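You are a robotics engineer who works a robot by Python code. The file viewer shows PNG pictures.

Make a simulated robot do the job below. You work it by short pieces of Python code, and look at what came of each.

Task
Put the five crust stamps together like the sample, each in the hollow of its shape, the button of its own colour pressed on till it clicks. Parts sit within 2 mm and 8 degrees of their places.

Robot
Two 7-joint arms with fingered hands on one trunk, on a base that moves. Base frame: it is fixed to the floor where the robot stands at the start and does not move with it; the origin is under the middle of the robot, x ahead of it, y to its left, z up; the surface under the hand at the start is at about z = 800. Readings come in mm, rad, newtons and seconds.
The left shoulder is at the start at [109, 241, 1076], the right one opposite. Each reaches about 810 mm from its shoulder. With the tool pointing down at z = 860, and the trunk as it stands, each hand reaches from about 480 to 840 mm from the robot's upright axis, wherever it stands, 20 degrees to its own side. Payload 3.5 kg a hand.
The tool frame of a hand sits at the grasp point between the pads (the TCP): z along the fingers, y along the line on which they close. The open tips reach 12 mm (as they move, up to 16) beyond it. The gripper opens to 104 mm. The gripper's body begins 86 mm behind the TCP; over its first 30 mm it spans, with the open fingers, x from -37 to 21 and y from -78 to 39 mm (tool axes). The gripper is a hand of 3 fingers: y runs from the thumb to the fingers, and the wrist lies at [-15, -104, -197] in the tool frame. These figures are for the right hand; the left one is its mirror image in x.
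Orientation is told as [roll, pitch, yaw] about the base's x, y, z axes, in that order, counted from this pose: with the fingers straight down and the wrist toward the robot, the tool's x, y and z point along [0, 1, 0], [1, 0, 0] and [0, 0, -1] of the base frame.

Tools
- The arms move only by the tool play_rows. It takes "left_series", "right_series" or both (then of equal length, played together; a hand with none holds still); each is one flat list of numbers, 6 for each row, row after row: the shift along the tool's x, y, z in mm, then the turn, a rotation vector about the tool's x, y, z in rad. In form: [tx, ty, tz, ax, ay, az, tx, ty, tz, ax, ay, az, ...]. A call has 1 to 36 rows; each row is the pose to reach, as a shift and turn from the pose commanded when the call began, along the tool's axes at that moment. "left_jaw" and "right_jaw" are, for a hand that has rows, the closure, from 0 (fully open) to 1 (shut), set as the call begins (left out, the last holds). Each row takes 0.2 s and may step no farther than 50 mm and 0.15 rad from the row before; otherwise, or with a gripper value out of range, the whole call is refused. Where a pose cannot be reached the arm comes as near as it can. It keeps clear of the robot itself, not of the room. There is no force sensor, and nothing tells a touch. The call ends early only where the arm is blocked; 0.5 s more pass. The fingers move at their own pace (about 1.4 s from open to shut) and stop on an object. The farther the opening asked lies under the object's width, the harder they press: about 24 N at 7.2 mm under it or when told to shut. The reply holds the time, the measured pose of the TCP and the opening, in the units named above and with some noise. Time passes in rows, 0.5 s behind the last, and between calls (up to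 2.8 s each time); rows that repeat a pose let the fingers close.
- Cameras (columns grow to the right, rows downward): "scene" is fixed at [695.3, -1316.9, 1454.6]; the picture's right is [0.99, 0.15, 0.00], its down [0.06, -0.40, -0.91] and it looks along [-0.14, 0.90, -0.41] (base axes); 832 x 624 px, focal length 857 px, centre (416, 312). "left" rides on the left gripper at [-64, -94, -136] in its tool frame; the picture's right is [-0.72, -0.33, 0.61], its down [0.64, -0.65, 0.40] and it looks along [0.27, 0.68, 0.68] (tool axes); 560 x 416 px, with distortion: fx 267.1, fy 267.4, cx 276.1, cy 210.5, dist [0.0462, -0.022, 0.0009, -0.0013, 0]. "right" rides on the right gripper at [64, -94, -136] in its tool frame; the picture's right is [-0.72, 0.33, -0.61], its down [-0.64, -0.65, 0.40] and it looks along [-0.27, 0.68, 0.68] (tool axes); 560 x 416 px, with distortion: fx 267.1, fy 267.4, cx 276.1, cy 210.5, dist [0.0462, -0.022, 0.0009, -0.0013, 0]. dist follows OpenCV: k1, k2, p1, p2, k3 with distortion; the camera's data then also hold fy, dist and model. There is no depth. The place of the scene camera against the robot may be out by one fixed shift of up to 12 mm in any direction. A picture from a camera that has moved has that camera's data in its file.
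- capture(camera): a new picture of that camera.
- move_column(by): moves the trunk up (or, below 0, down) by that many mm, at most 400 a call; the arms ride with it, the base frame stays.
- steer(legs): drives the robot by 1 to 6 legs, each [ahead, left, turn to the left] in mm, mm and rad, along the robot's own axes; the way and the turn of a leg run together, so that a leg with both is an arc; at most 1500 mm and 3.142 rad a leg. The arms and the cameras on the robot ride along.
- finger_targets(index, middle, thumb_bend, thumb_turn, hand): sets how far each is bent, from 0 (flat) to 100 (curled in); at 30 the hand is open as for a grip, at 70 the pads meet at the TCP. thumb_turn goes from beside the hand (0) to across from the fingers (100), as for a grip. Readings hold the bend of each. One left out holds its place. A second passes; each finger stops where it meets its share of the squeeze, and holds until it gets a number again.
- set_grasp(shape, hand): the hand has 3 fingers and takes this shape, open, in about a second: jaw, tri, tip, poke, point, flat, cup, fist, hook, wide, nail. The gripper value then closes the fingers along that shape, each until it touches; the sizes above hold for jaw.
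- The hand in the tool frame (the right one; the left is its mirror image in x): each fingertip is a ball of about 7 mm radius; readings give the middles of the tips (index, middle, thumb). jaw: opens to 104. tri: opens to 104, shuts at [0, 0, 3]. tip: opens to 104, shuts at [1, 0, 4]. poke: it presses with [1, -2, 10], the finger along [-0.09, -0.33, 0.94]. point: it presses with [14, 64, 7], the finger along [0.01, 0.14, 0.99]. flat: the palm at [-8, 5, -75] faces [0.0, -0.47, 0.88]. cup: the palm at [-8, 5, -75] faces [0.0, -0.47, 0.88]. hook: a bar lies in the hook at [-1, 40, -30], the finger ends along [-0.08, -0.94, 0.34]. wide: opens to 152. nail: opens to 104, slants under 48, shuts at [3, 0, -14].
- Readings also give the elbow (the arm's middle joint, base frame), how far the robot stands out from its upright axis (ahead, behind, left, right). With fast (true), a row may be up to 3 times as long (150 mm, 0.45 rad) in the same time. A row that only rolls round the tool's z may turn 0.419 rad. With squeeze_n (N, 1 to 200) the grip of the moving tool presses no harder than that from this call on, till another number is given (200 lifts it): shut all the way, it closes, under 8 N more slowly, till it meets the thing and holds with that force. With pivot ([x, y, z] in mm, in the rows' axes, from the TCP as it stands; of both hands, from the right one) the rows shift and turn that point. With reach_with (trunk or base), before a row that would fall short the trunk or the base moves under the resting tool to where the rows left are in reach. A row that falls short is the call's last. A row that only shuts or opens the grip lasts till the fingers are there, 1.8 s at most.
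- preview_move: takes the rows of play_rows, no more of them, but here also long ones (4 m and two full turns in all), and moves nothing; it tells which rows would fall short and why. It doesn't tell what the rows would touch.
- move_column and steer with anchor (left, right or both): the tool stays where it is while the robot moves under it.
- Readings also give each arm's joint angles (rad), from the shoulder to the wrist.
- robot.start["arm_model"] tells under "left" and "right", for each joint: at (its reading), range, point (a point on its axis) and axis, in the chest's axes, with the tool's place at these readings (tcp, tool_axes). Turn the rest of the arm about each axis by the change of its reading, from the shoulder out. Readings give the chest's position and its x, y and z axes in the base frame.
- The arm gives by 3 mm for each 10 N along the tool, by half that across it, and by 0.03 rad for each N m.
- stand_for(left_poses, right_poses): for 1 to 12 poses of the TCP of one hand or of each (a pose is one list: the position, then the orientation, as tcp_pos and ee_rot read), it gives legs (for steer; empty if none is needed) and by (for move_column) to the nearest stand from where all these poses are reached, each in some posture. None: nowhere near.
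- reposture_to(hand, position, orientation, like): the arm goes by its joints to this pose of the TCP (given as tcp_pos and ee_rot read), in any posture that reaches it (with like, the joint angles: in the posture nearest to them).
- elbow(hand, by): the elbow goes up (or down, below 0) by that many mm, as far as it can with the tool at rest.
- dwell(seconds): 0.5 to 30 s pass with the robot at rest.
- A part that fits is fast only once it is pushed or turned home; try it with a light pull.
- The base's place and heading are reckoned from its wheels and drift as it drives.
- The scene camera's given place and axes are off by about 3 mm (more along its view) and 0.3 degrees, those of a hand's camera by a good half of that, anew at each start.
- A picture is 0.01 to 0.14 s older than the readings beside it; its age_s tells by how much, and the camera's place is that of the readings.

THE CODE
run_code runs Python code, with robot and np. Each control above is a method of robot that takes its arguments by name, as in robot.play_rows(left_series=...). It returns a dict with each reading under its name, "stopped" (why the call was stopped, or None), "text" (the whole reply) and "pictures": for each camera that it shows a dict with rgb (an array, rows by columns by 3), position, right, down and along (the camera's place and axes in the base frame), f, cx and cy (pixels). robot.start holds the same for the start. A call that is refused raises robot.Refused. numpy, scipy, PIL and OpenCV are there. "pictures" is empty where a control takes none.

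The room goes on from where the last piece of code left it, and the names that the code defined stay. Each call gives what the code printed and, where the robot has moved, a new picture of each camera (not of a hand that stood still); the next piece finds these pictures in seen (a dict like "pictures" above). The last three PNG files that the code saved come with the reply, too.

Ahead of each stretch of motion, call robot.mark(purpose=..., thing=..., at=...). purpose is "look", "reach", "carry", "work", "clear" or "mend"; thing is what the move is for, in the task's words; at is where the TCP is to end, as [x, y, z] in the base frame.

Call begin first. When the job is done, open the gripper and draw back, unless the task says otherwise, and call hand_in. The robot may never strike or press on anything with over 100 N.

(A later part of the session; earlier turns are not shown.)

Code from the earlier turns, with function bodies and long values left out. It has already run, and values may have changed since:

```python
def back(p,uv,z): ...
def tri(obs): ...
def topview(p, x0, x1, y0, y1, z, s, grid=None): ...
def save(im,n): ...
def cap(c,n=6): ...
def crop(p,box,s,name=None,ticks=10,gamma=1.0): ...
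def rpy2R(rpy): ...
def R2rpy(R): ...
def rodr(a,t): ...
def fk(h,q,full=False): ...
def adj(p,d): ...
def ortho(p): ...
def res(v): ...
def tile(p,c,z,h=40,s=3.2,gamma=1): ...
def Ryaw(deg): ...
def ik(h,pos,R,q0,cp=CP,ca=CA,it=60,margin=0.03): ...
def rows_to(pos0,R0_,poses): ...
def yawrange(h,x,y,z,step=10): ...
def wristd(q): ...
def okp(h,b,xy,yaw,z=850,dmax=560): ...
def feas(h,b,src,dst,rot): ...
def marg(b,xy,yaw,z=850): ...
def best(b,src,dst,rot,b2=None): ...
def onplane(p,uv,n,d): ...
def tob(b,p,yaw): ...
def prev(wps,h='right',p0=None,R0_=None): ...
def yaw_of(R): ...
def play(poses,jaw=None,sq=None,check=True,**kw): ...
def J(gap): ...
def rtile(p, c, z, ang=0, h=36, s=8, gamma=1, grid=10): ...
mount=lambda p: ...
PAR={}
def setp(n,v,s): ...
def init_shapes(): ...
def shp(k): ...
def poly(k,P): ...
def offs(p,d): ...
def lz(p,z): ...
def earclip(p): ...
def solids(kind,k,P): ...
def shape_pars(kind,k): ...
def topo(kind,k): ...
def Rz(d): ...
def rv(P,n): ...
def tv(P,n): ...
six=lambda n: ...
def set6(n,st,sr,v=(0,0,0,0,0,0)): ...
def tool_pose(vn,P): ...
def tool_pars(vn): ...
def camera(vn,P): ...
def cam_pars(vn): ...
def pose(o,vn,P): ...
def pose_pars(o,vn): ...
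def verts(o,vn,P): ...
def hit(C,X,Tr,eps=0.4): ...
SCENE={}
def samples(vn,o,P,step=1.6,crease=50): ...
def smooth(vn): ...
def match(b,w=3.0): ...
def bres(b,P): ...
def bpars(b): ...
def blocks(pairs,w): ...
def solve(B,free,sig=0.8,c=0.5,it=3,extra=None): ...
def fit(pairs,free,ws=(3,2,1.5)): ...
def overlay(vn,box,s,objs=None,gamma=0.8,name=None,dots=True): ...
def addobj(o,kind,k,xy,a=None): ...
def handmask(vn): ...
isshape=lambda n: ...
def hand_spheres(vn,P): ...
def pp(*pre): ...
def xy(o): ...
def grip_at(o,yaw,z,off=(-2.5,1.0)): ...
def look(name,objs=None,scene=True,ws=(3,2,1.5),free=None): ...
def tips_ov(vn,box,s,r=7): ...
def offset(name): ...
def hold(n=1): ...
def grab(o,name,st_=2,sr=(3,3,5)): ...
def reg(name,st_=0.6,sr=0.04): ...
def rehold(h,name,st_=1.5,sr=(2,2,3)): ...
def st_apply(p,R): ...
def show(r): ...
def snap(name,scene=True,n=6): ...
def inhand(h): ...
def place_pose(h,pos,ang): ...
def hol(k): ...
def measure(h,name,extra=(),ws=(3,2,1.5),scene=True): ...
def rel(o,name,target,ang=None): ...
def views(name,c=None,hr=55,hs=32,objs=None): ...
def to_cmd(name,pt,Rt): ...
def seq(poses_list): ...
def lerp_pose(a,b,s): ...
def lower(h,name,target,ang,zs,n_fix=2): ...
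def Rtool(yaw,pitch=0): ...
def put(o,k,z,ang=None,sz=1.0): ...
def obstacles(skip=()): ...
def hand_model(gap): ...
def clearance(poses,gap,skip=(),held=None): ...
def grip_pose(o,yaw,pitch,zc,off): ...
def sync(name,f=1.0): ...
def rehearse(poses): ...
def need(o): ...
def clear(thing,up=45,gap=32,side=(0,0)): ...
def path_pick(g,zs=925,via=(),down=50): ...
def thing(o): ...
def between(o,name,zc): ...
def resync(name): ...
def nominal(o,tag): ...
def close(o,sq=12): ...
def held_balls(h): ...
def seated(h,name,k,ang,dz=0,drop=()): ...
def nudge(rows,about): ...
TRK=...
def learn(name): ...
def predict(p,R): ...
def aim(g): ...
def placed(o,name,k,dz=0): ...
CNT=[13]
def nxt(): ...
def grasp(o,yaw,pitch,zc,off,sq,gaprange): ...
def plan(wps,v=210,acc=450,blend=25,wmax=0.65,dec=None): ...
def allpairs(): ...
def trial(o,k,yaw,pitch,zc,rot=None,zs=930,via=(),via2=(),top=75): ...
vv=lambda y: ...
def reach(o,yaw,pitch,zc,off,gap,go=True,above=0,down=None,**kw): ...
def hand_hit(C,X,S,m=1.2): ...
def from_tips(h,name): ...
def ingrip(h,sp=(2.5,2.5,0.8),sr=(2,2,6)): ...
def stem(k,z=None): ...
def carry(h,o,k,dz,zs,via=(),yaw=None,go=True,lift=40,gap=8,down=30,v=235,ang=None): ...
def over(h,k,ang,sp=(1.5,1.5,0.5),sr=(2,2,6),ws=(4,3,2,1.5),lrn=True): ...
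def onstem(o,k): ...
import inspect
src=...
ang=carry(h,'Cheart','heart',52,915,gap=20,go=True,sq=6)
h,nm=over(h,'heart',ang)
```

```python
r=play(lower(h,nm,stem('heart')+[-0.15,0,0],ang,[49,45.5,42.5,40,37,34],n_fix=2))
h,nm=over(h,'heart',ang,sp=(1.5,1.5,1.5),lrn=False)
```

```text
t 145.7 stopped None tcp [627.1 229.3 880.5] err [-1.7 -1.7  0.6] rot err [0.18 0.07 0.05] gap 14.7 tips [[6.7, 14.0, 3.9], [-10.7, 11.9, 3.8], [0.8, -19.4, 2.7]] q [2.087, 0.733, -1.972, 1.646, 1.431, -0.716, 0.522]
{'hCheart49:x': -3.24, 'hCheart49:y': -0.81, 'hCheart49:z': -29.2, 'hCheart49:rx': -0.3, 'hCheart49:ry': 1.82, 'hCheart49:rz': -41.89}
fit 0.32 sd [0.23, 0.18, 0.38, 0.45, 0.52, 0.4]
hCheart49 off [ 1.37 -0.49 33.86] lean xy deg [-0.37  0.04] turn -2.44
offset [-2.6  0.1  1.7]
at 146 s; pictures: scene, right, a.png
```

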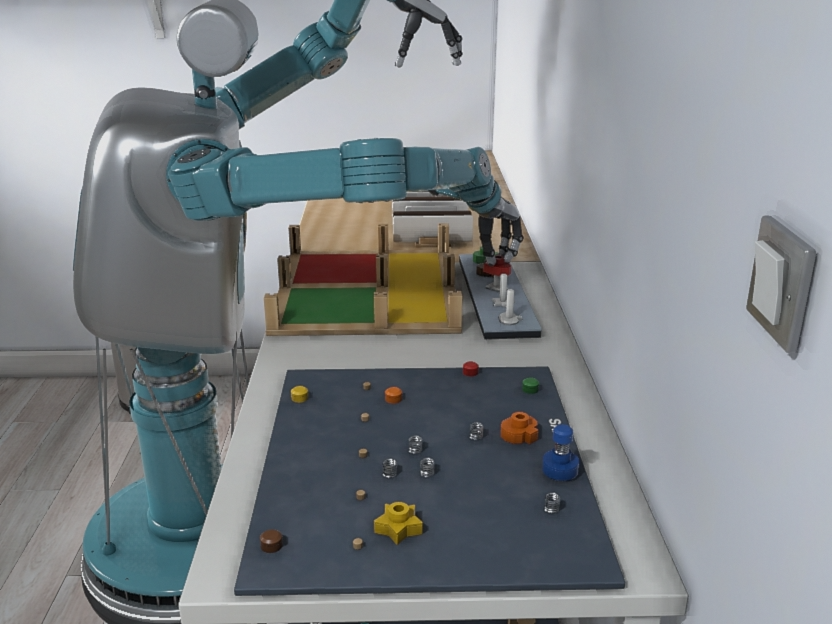

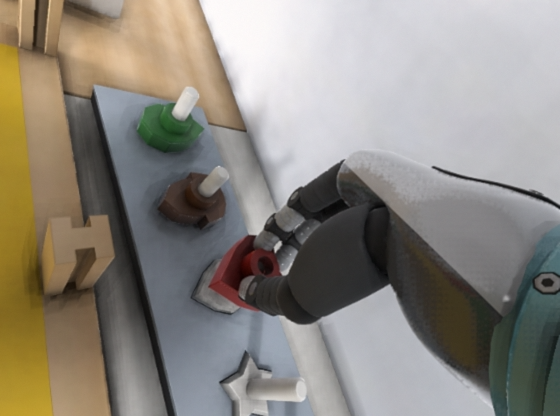

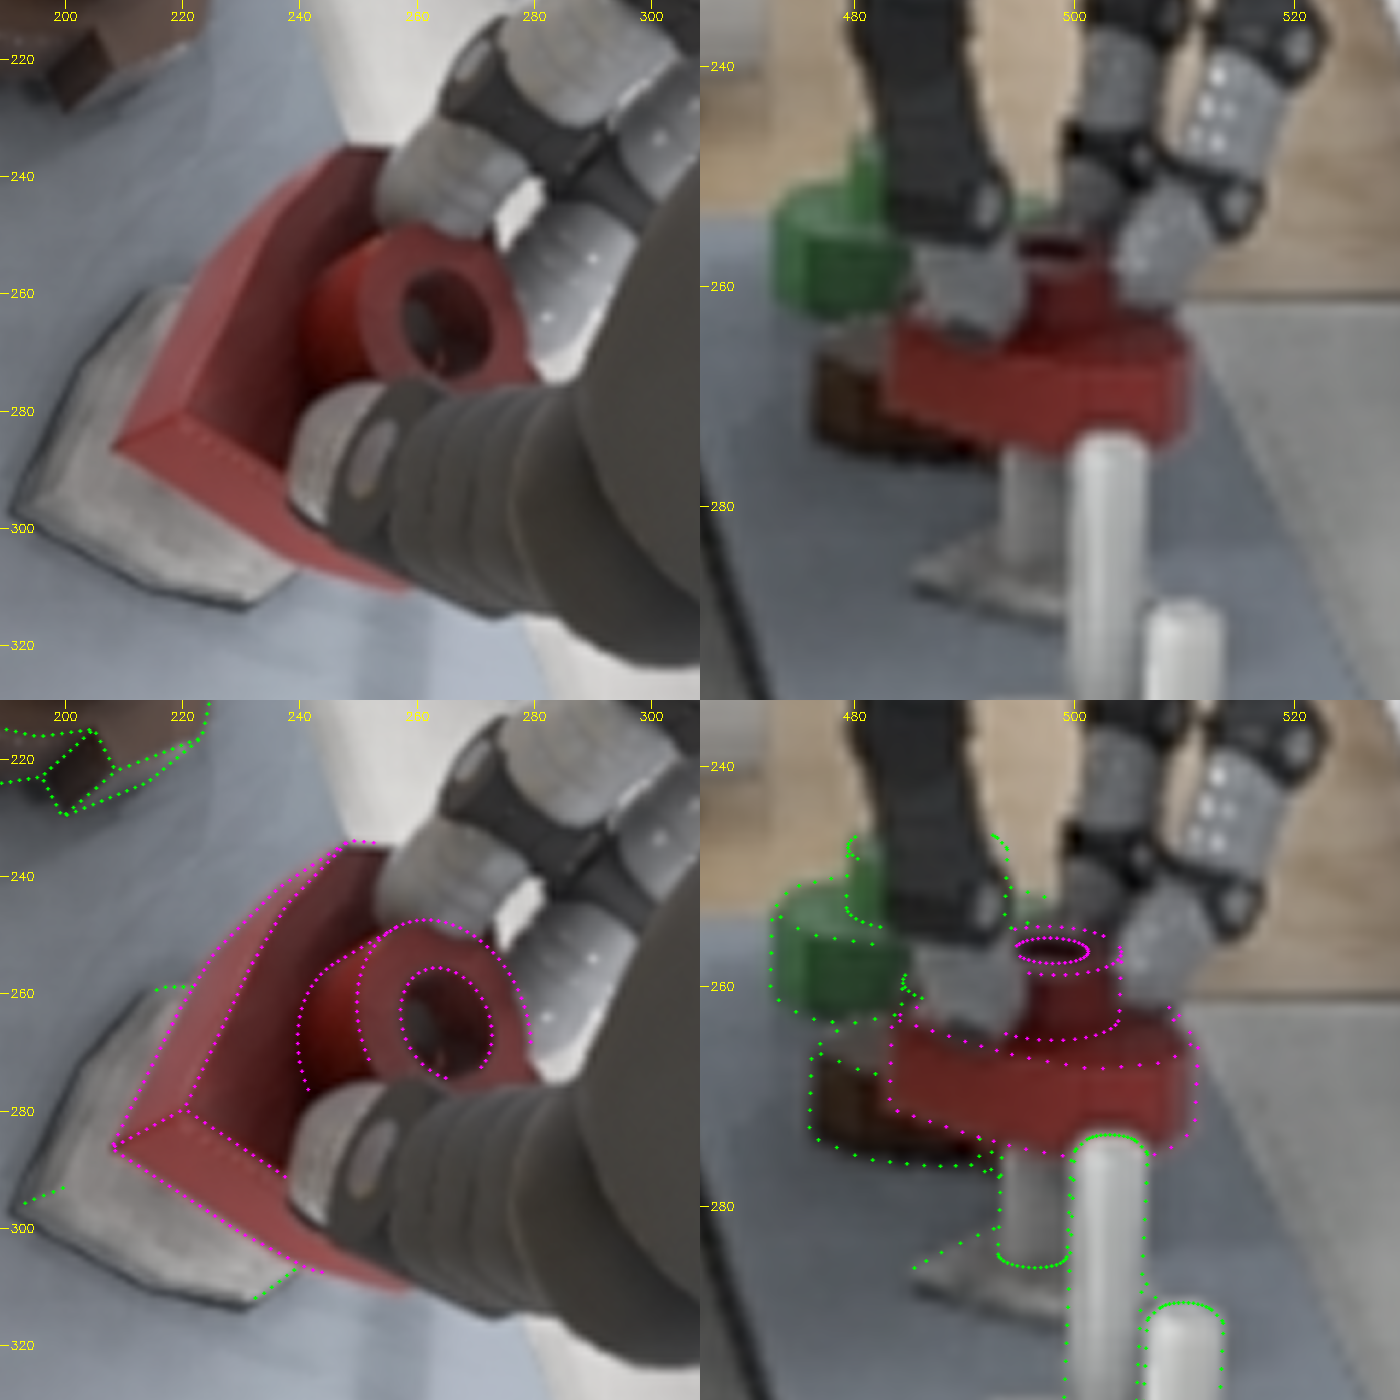

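```python
r=play(lower(h,nm,stem('heart'),ang,[30,23,15,9,5.5,3,1,-0.5],n_fix=2))
h,nm=over(h,'heart',ang,sp=(1.5,1.5,1.5),lrn=False)
```

```text
t 147.8 stopped None tcp [625.7 231.8 846.2] err [-1.9  0.3  0.7] rot err [ 0.15  0.27 -0.08] gap 14.8 tips [[6.3, 14.0, 4.0], [-10.7, 11.9, 3.8], [-0.8, -19.7, 2.8]] q [2.009, 0.726, -1.974, 1.62, 1.41, -0.656, 0.478]
{'hCheart50:x': -3.27, 'hCheart50:y': -1.34, 'hCheart50:z': -29.26, 'hCheart50:rx': -0.61, 'hCheart50:ry': 2.1, 'hCheart50:rz': -40.08}
fit 0.33 sd [0.38, 0.38, 0.53, 0.93, 0.89, 0.86]
hCheart50 off [-0.13  0.7  -0.33] lean xy deg [0.01 0.38] turn 1.67
offset [-3.1  1.1  1.9]
at 148 s; pictures: scene, right, a.png
```

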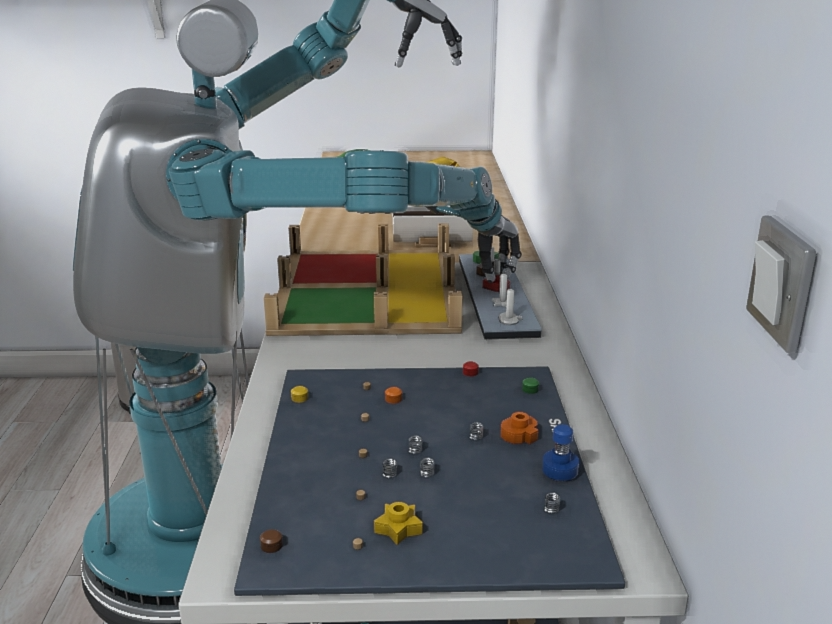

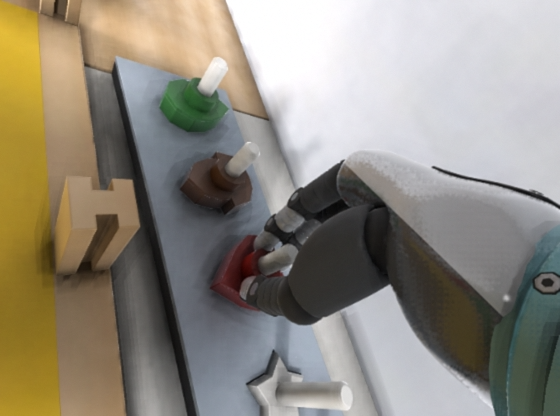

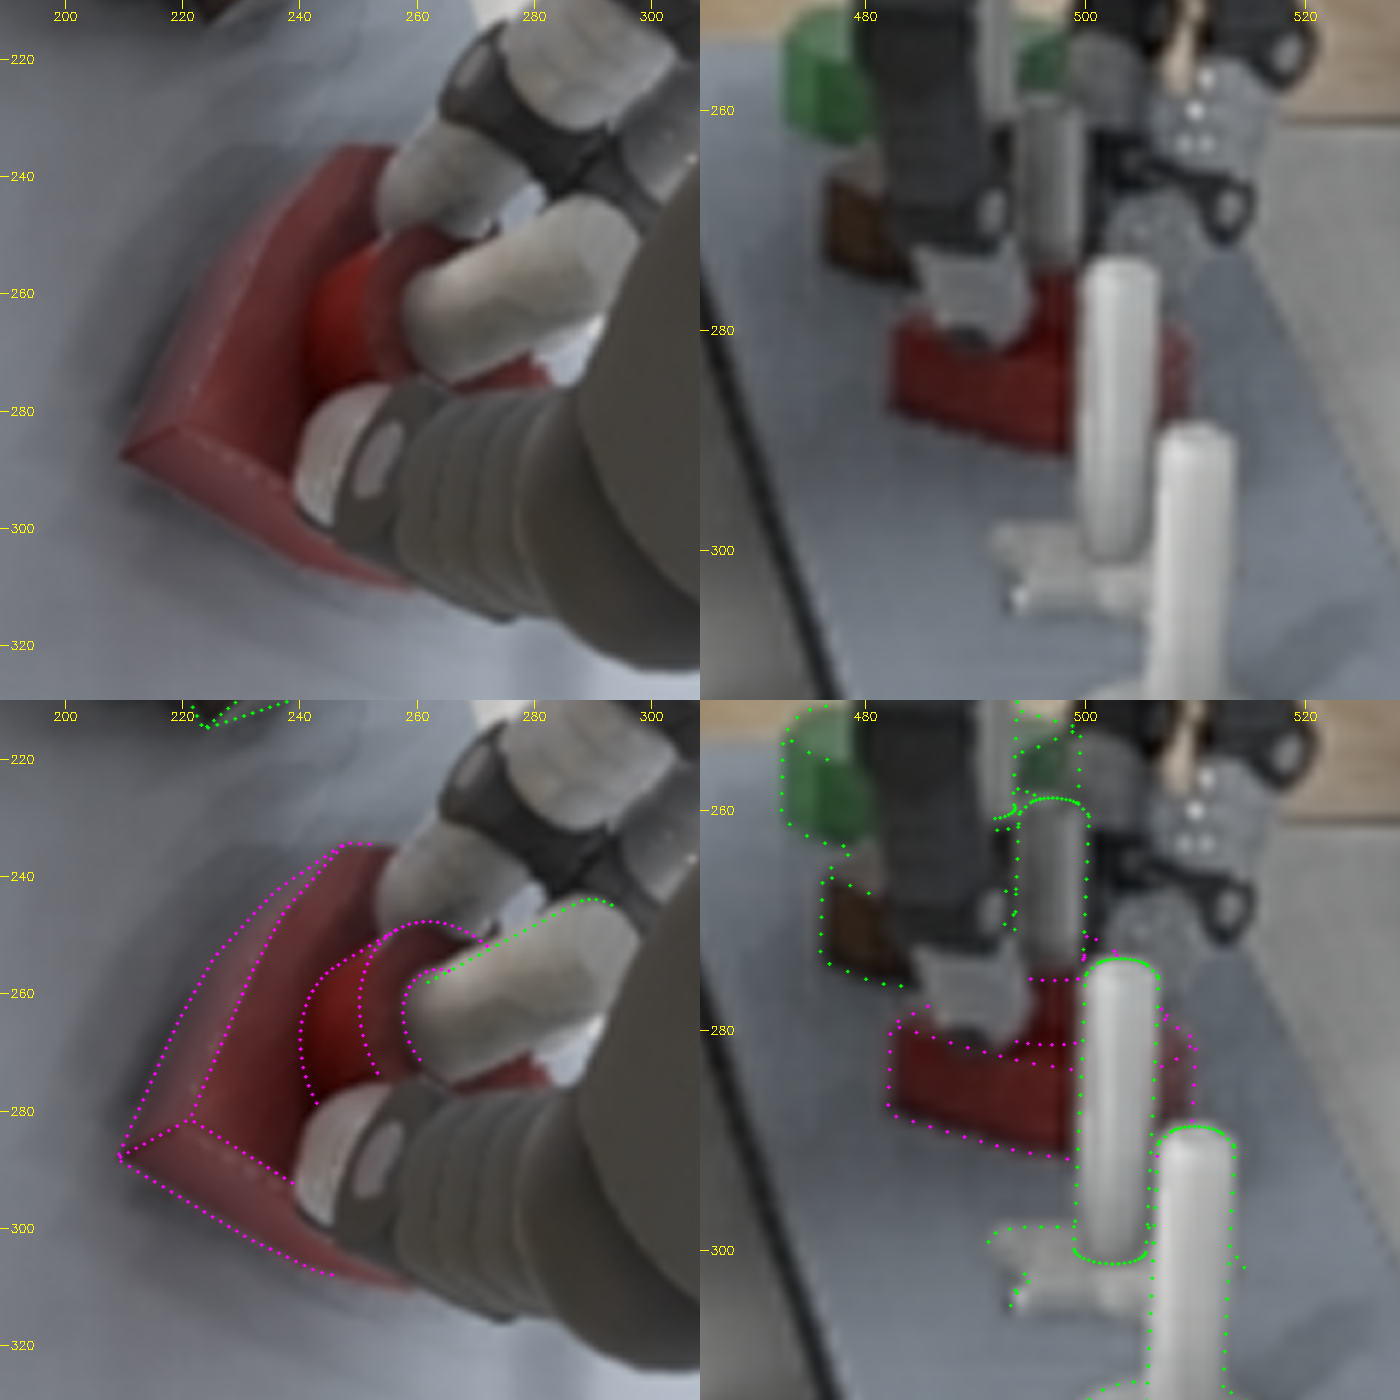

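```python
put('Cheart','heart',0,ang,sz=1.5); onstem('tCheart','heart'); r=clear('heart cutter',up=55,gap=42); placed('tCheart',nxt(),'heart')
print(need('Cstar'))
for yaw in (-30,-15,0,15):
    print(yaw,trial('Cstar','star',yaw,-2,25,zs=915,via=[((590,-130,915),Rtool(yaw+15,-2))],via2=[((590,-130,915),Rtool(yaw+15,-2))]))
```

```text
t 150.4 stopped None tcp [625.9 231.6 900.5] err [-1.7  0.1 -0. ] rot err [ 0.15  0.27 -0.08] gap 42.4 tips [[5.7, 27.5, 4.4], [-10.7, 28.1, 3.6], [0.1, -29.1, 2.6]] q [2.11, 0.735, -1.936, 1.625, 1.529, -0.756, 0.414]
fit 0.35 tool [625.2 232.9 901.8] minus cmd [-2.4  1.4  1.3] rpy [ 0.35 -1.77 54.27]
{'v51:x': 0.23, 'v51:y': -0.62, 'v51:z': -1.2, 'v51:rx': 0.0, 'v51:ry': 0.0, 'v51:rz': -0.03}
{'tCheart:x': 624.01, 'tCheart:y': 229.79, 'tCheart:z': 818.67, 'tCheart:rx': -0.15, 'tCheart:ry': -0.17, 'tCheart:rz': 13.8}
fit 0.36 sd [0.23, 0.19, 0.36, 0.41, 0.42, 0.79]
tCheart off [0.6  0.92 0.24] lean xy deg [-0.17  0.15] turn 1.32
offset [-2.4  1.4  1.3] predicted [-3.5  1.2  1.6]
24.96170046973903
-30 every row is in reach
-15 every row is in reach
0 every row is in reach
15 every row is in reach
at 150 s; pictures: scene, right, a.png
```

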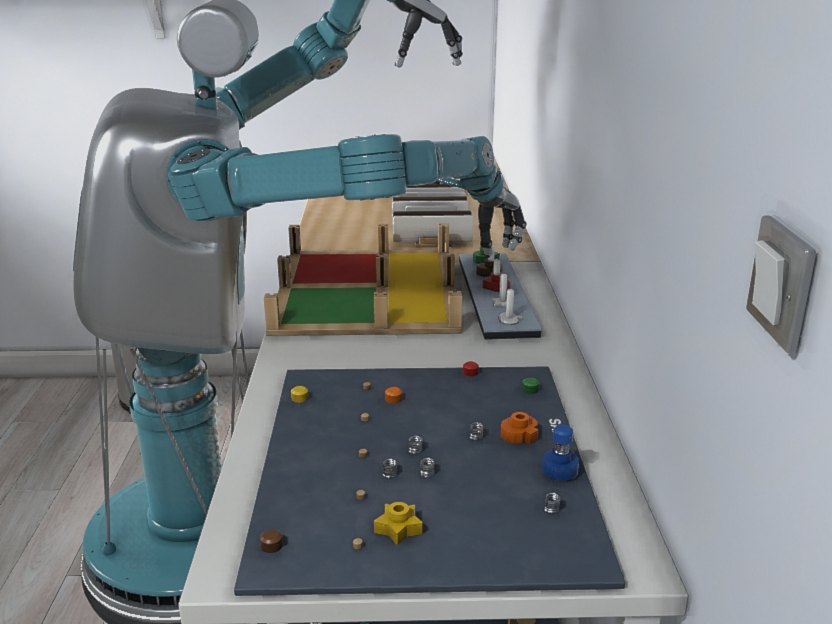

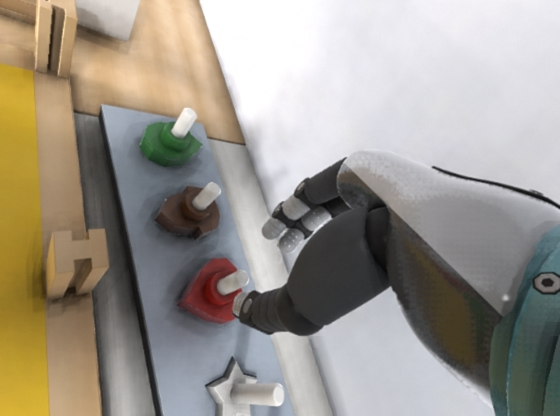

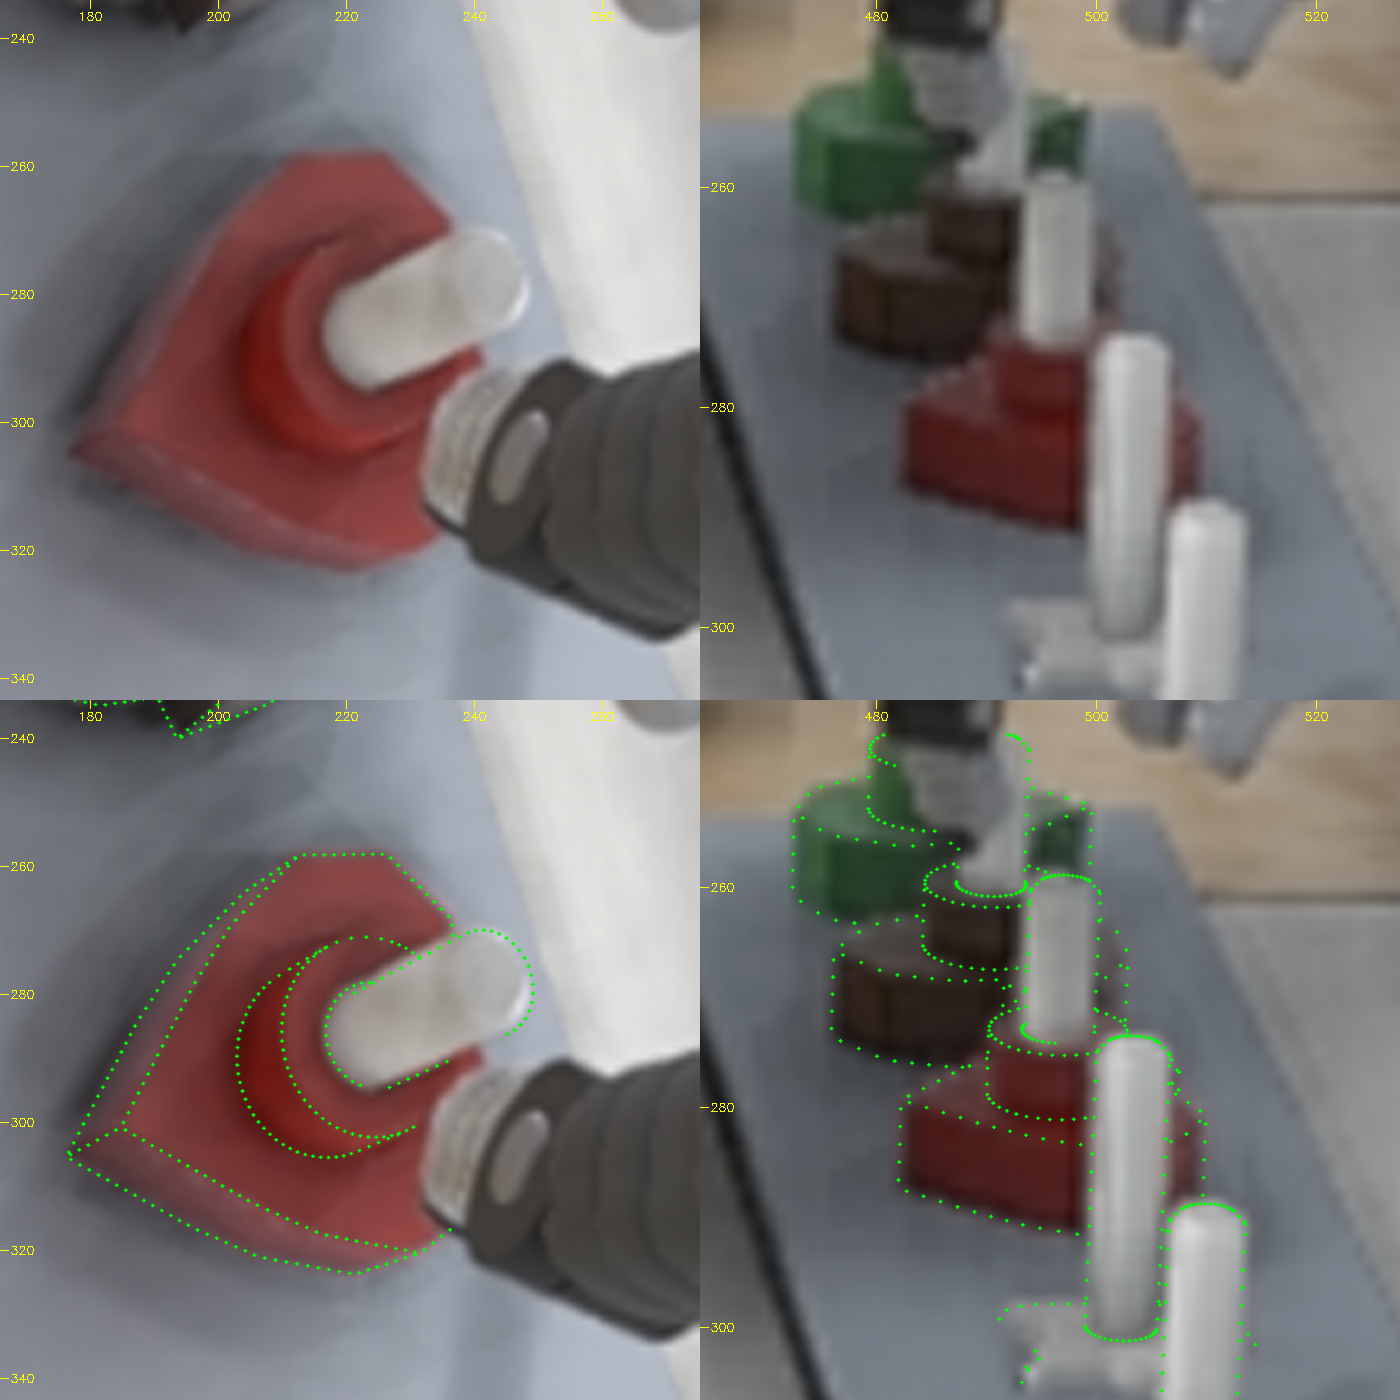

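```python
def approach(o,yaw,pitch,zc,off,gap,via=(),above=20,zs=915,**kw):
    g=grip_pose(o,yaw,pitch,zc,off);gt=(g[0]+[0,0,above],g[1]);ps=path_pick(aim(gt),down=max(50-above,25),zs=zs,via=via)
    t=rehearse(ps);assert t.startswith('every'),t
    r=reach(o,yaw,pitch,zc,off,gap,go=True,above=above,zs=zs,via=via)
    name=nxt();look(name);x0=xy(o)
    fit([(v,o) for v in SCENE if o in SCENE[v] and (v[0]!='S' or v=='S0')],lambda n:n.startswith(o+':'),(2,1.5));print('moved',(xy(o)-x0).round(2));pp(o+':')
    views(name,np.r_[xy(o),PAR['zmat']+zc-5]);return r
try: r=approach('Cstar',-15,-2,25.3,(-1.3,-2),42)
except AssertionError as e: print('no',e)
```

```text
24 [('Cstar', 14), ('tPheart', 23), ('frame', 26), ('tPstar', 32)]
t 155.6 stopped None tcp [ 560.1 -507.4  859.1] err [-2.1 -0.7  0.1] rot err [ 0.25 -0.08  0.06] gap 42.4 tips [[5.7, 27.5, 4.4], [-10.7, 28.1, 3.6], [0.1, -29.1, 2.6]] q [2.515, 1.97, -1.85, 1.045, 1.347, -1.098, -0.29]
fit 0.26 tool [ 559.3 -507.4  860.1] minus cmd [-2.9 -0.7  1.1] rpy [  0.11  -2.11 -15.03]
{'v52:x': -0.98, 'v52:y': -0.51, 'v52:z': -0.0, 'v52:rx': -0.02, 'v52:ry': 0.02, 'v52:rz': 0.04}
moved [ 0. -0.]
{'Cstar:x': 557.55, 'Cstar:y': -507.67, 'Cstar:a': -12.46}
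at 156 s; pictures: scene, right, a.png
```

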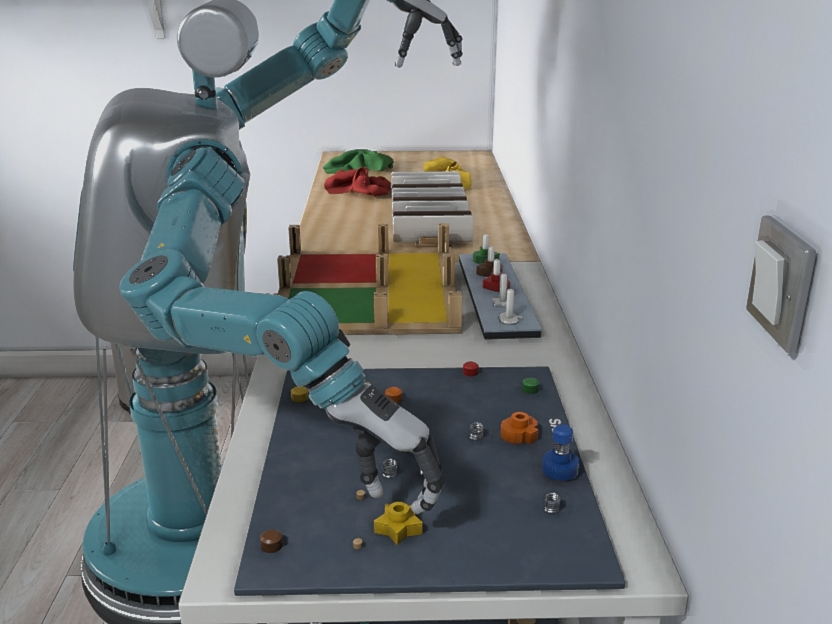

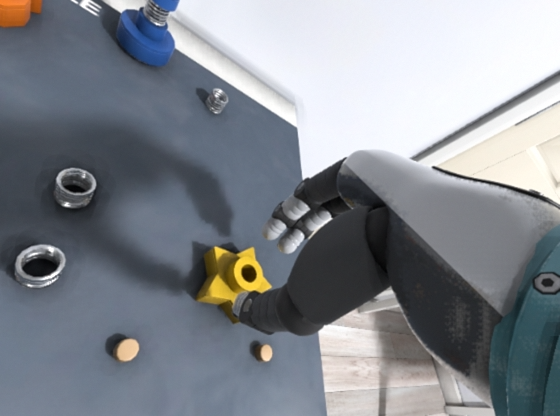

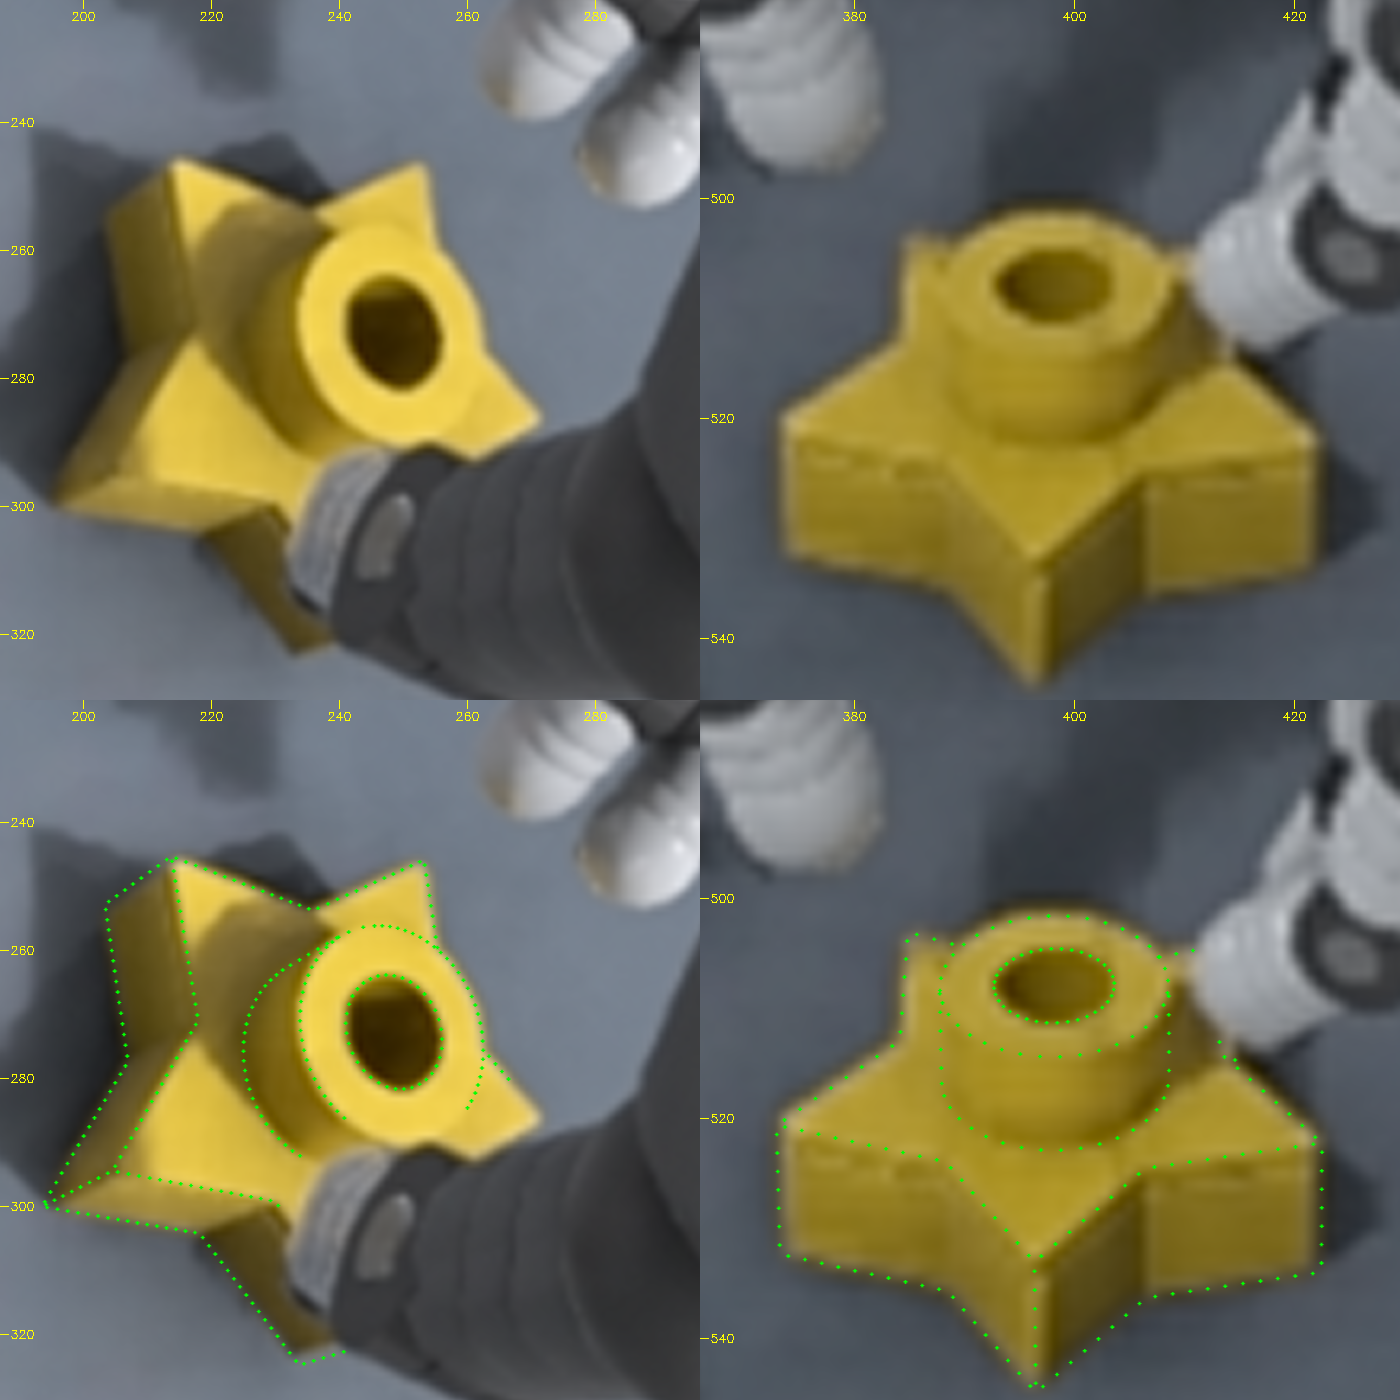

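```python
h=grasp('Cstar',-15,-2,25.3,(-1.3,-2),8,(14,27))
h=ingrip(h);learn(str(CNT[0]))
ang=carry(h,'Cstar','star',52,915,gap=20,go=False,yaw=10);print(ang)
```

```text
fit 0.25 tool [ 559.3 -507.4  860.1] minus cmd [-2.9 -0.7  1.1] rpy [  0.11  -2.11 -15.03]
{'v53:x': -0.98, 'v53:y': -0.51, 'v53:z': 0.0, 'v53:rx': -0.02, 'v53:ry': 0.02, 'v53:rz': 0.04}
offset [-2.9 -0.7  1.1] predicted [-2.5 -0.3  0.4]
moved [-0. -0.]
{'Cstar:x': 557.55, 'Cstar:y': -507.67, 'Cstar:a': -12.45}
t 156.8 stopped None tcp [ 559.5 -504.6  839.4] err [-3.1  1.6  1.1] rot err [ 0.25 -0.08  0.06] gap 42.4 tips [[5.7, 27.5, 4.4], [-10.7, 28.1, 3.6], [0.1, -29.1, 2.6]] q [2.527, 1.986, -1.918, 1.042, 1.37, -1.042, -0.295]
t 158.4 stopped None tcp [ 559.6 -504.6  839.8] err [-3.   1.6  1.5] rot err [ 0.11 -0.16 -0.  ] gap 16.9 tips [[6.7, 13.5, 5.4], [-11.2, 12.0, 6.2], [0.0, -20.6, 2.5]] q [2.527, 1.986, -1.918, 1.042, 1.37, -1.042, -0.295]
fit 0.4 tool [ 559.5 -505.9  840.1] minus cmd [-3.2  0.2  1.7] rpy [  0.03  -2.24 -15.01]
{'v54:x': 0.36, 'v54:y': 0.73, 'v54:z': -1.06, 'v54:rx': 0.01, 'v54:ry': -0.0, 'v54:rz': -0.02}
axis from tips [-1.  -2.7]
{'hCstar54:x': -4.65, 'hCstar54:y': -2.22, 'hCstar54:z': -29.23, 'hCstar54:rx': 0.62, 'hCstar54:ry': 2.06, 'hCstar54:rz': 1.98}
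fit 0.32 sd [0.17, 0.2, 0.16, 0.41, 0.41, 0.33]
offset [-3.1  0.3  1.7] predicted [-2.7 -0.4  0.7]
24 place yaw 10 [('G4', 21), ('frame', 27), ('tPpumpkin', 28), ('tCheart', 40)]
every row is in reach
12.193836372634706
at 158 s; pictures: scene, right, a.png
```

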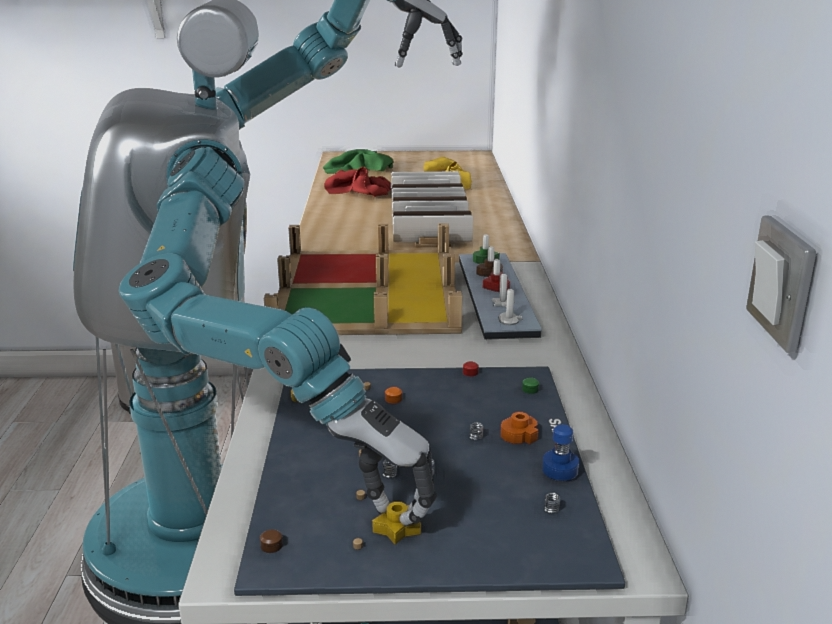

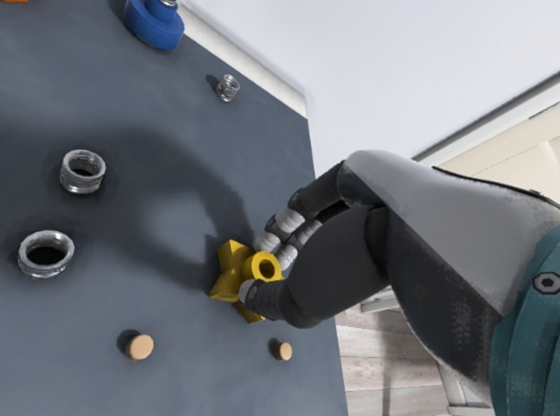

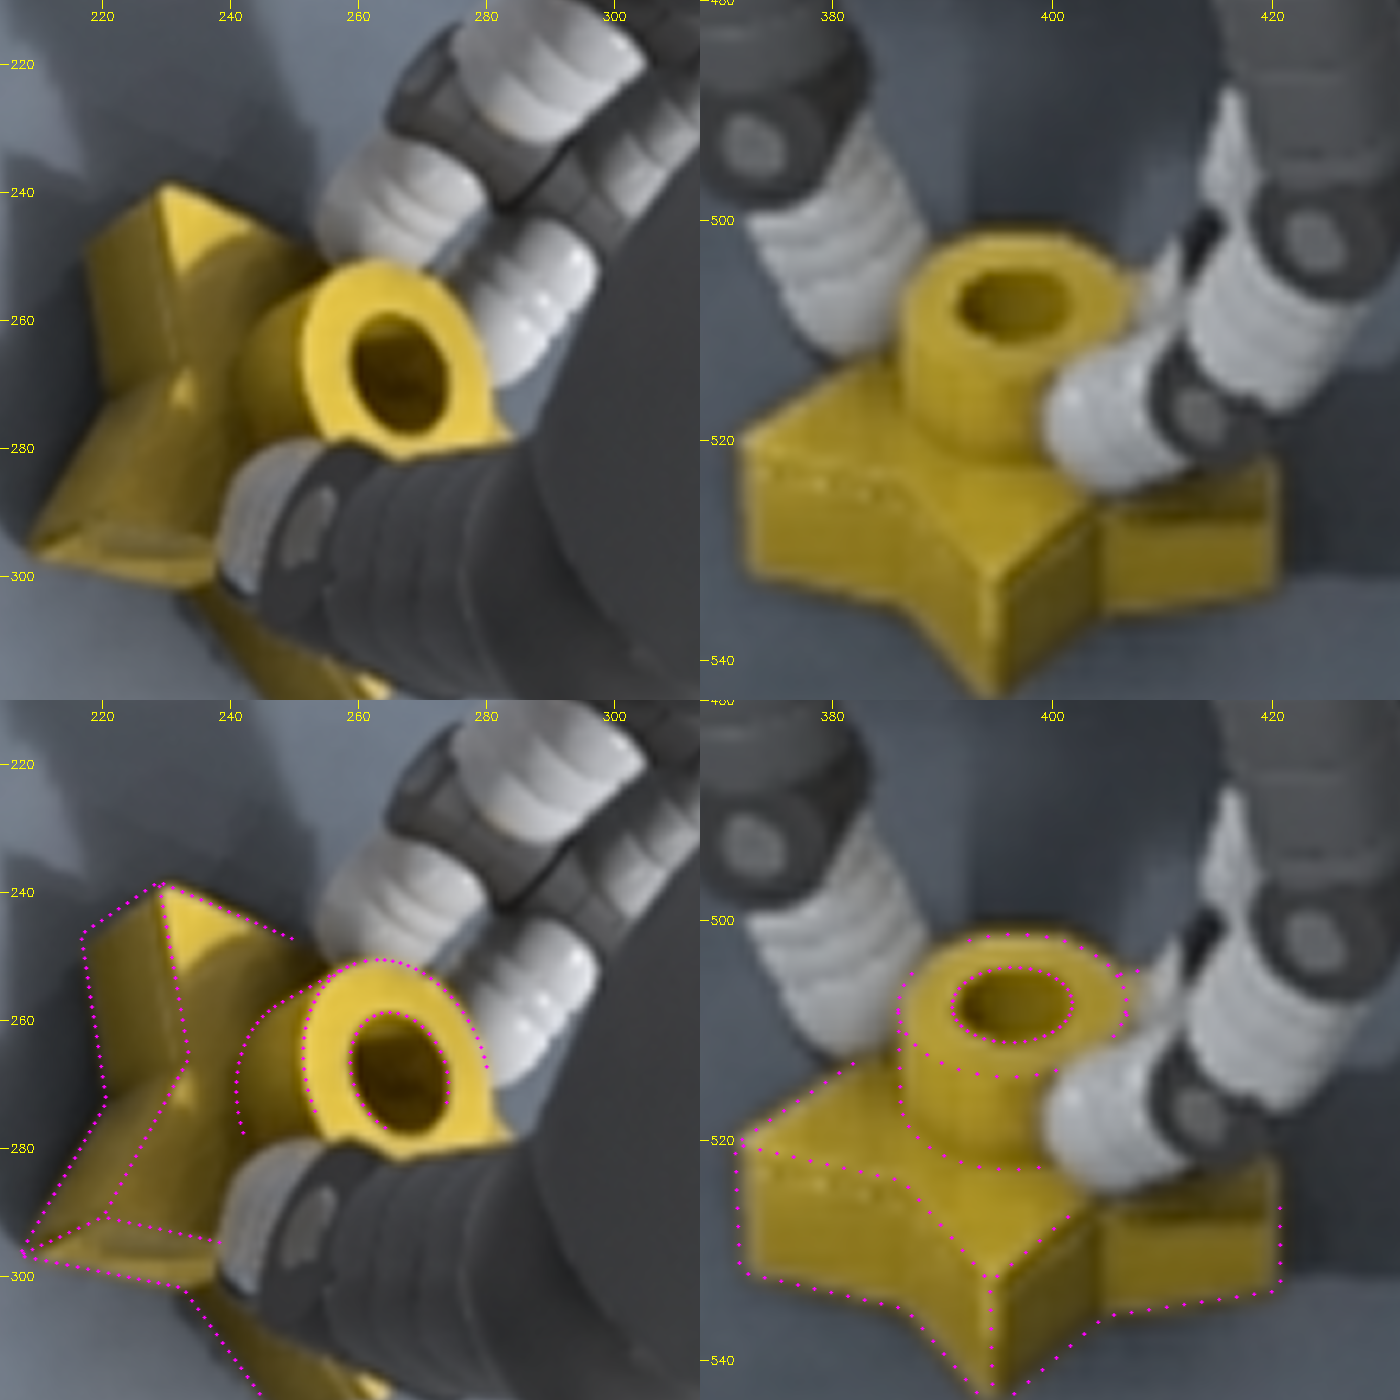

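```python
ang=carry(h,'Cstar','star',52,915,gap=20,go=True,yaw=10,sq=6)
h,nm=over(h,'star',ang)
```

```text
24 place yaw 10 [('G4', 21), ('frame', 27), ('tPpumpkin', 28), ('tCheart', 40)]
t 163.5 stopped None tcp [642.9 158.4 898.2] err [-3.1  0.2 -0.1] rot err [-0.06  0.16 -0.14] gap 17.0 tips [[6.5, 13.2, 3.7], [-11.5, 12.7, 3.9], [0.4, -18.7, 3.0]] q [2.161, 0.796, -1.967, 1.82, 1.082, -1.185, 1.384]
{'hCstar55:x': -3.2, 'hCstar55:y': -3.67, 'hCstar55:z': -29.12, 'hCstar55:rx': -0.87, 'hCstar55:ry': 1.67, 'hCstar55:rz': -0.13}
fit 0.42 sd [0.17, 0.18, 0.22, 0.37, 0.41, 0.31]
hCstar55 off [ 0.95 -2.2  52.74] lean xy deg [-0.67  1.64] turn -2.17
offset [-3.5  0.   2.1] predicted [-2.7  0.9  1.5]
at 164 s; pictures: scene, right, a.png
```

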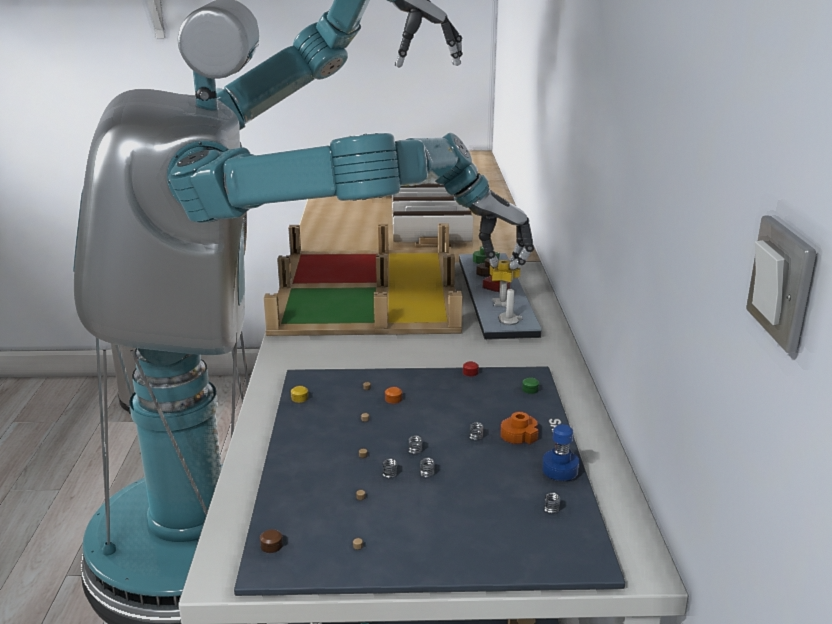

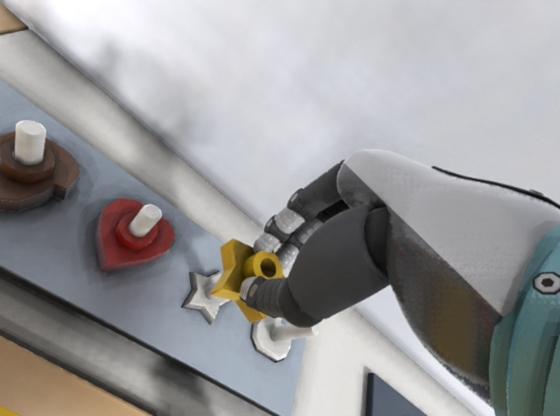

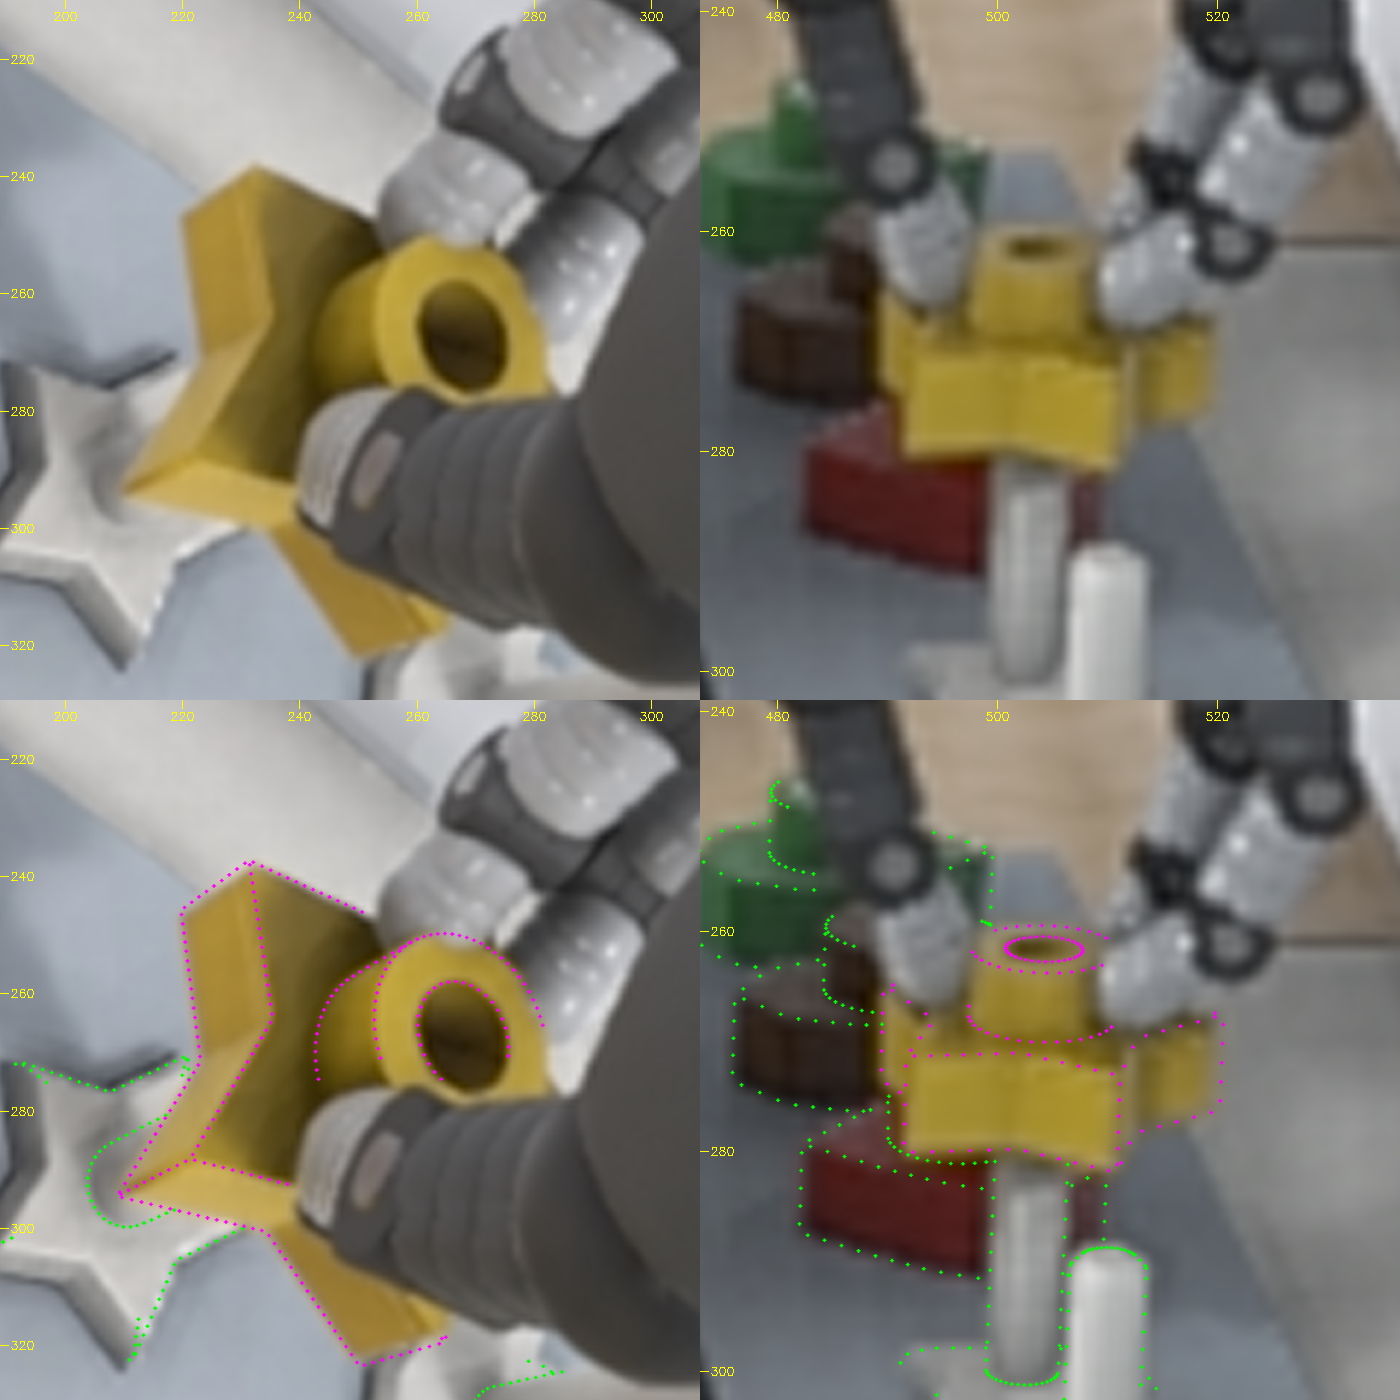

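```python
r=play(lower(h,nm,stem('star')+[-0.6,-0.4,0],ang,[51,48,45,42.5,40,37,34],n_fix=2))
h,nm=over(h,'star',ang,sp=(1.5,1.5,1.5),lrn=False)
```

```text
t 165.4 stopped None tcp [642.7 159.2 879.2] err [-1.9 -0.  -0.4] rot err [-0.11  0.31 -0.03] gap 17.0 tips [[6.5, 13.2, 3.7], [-11.5, 12.7, 3.9], [0.4, -18.7, 3.0]] q [2.126, 0.815, -1.986, 1.822, 1.056, -1.105, 1.377]
{'hCstar56:x': -3.23, 'hCstar56:y': -3.76, 'hCstar56:z': -28.99, 'hCstar56:rx': -1.18, 'hCstar56:ry': 1.62, 'hCstar56:rz': -0.25}
fit 0.45 sd [0.19, 0.22, 0.25, 0.44, 0.45, 0.37]
hCstar56 off [ 1.000e-02 -4.000e-01  3.321e+01] lean xy deg [0.03 0.33] turn -0.08
offset [-2.8  0.1  1.1]
at 165 s; pictures: scene, right, a.png
```

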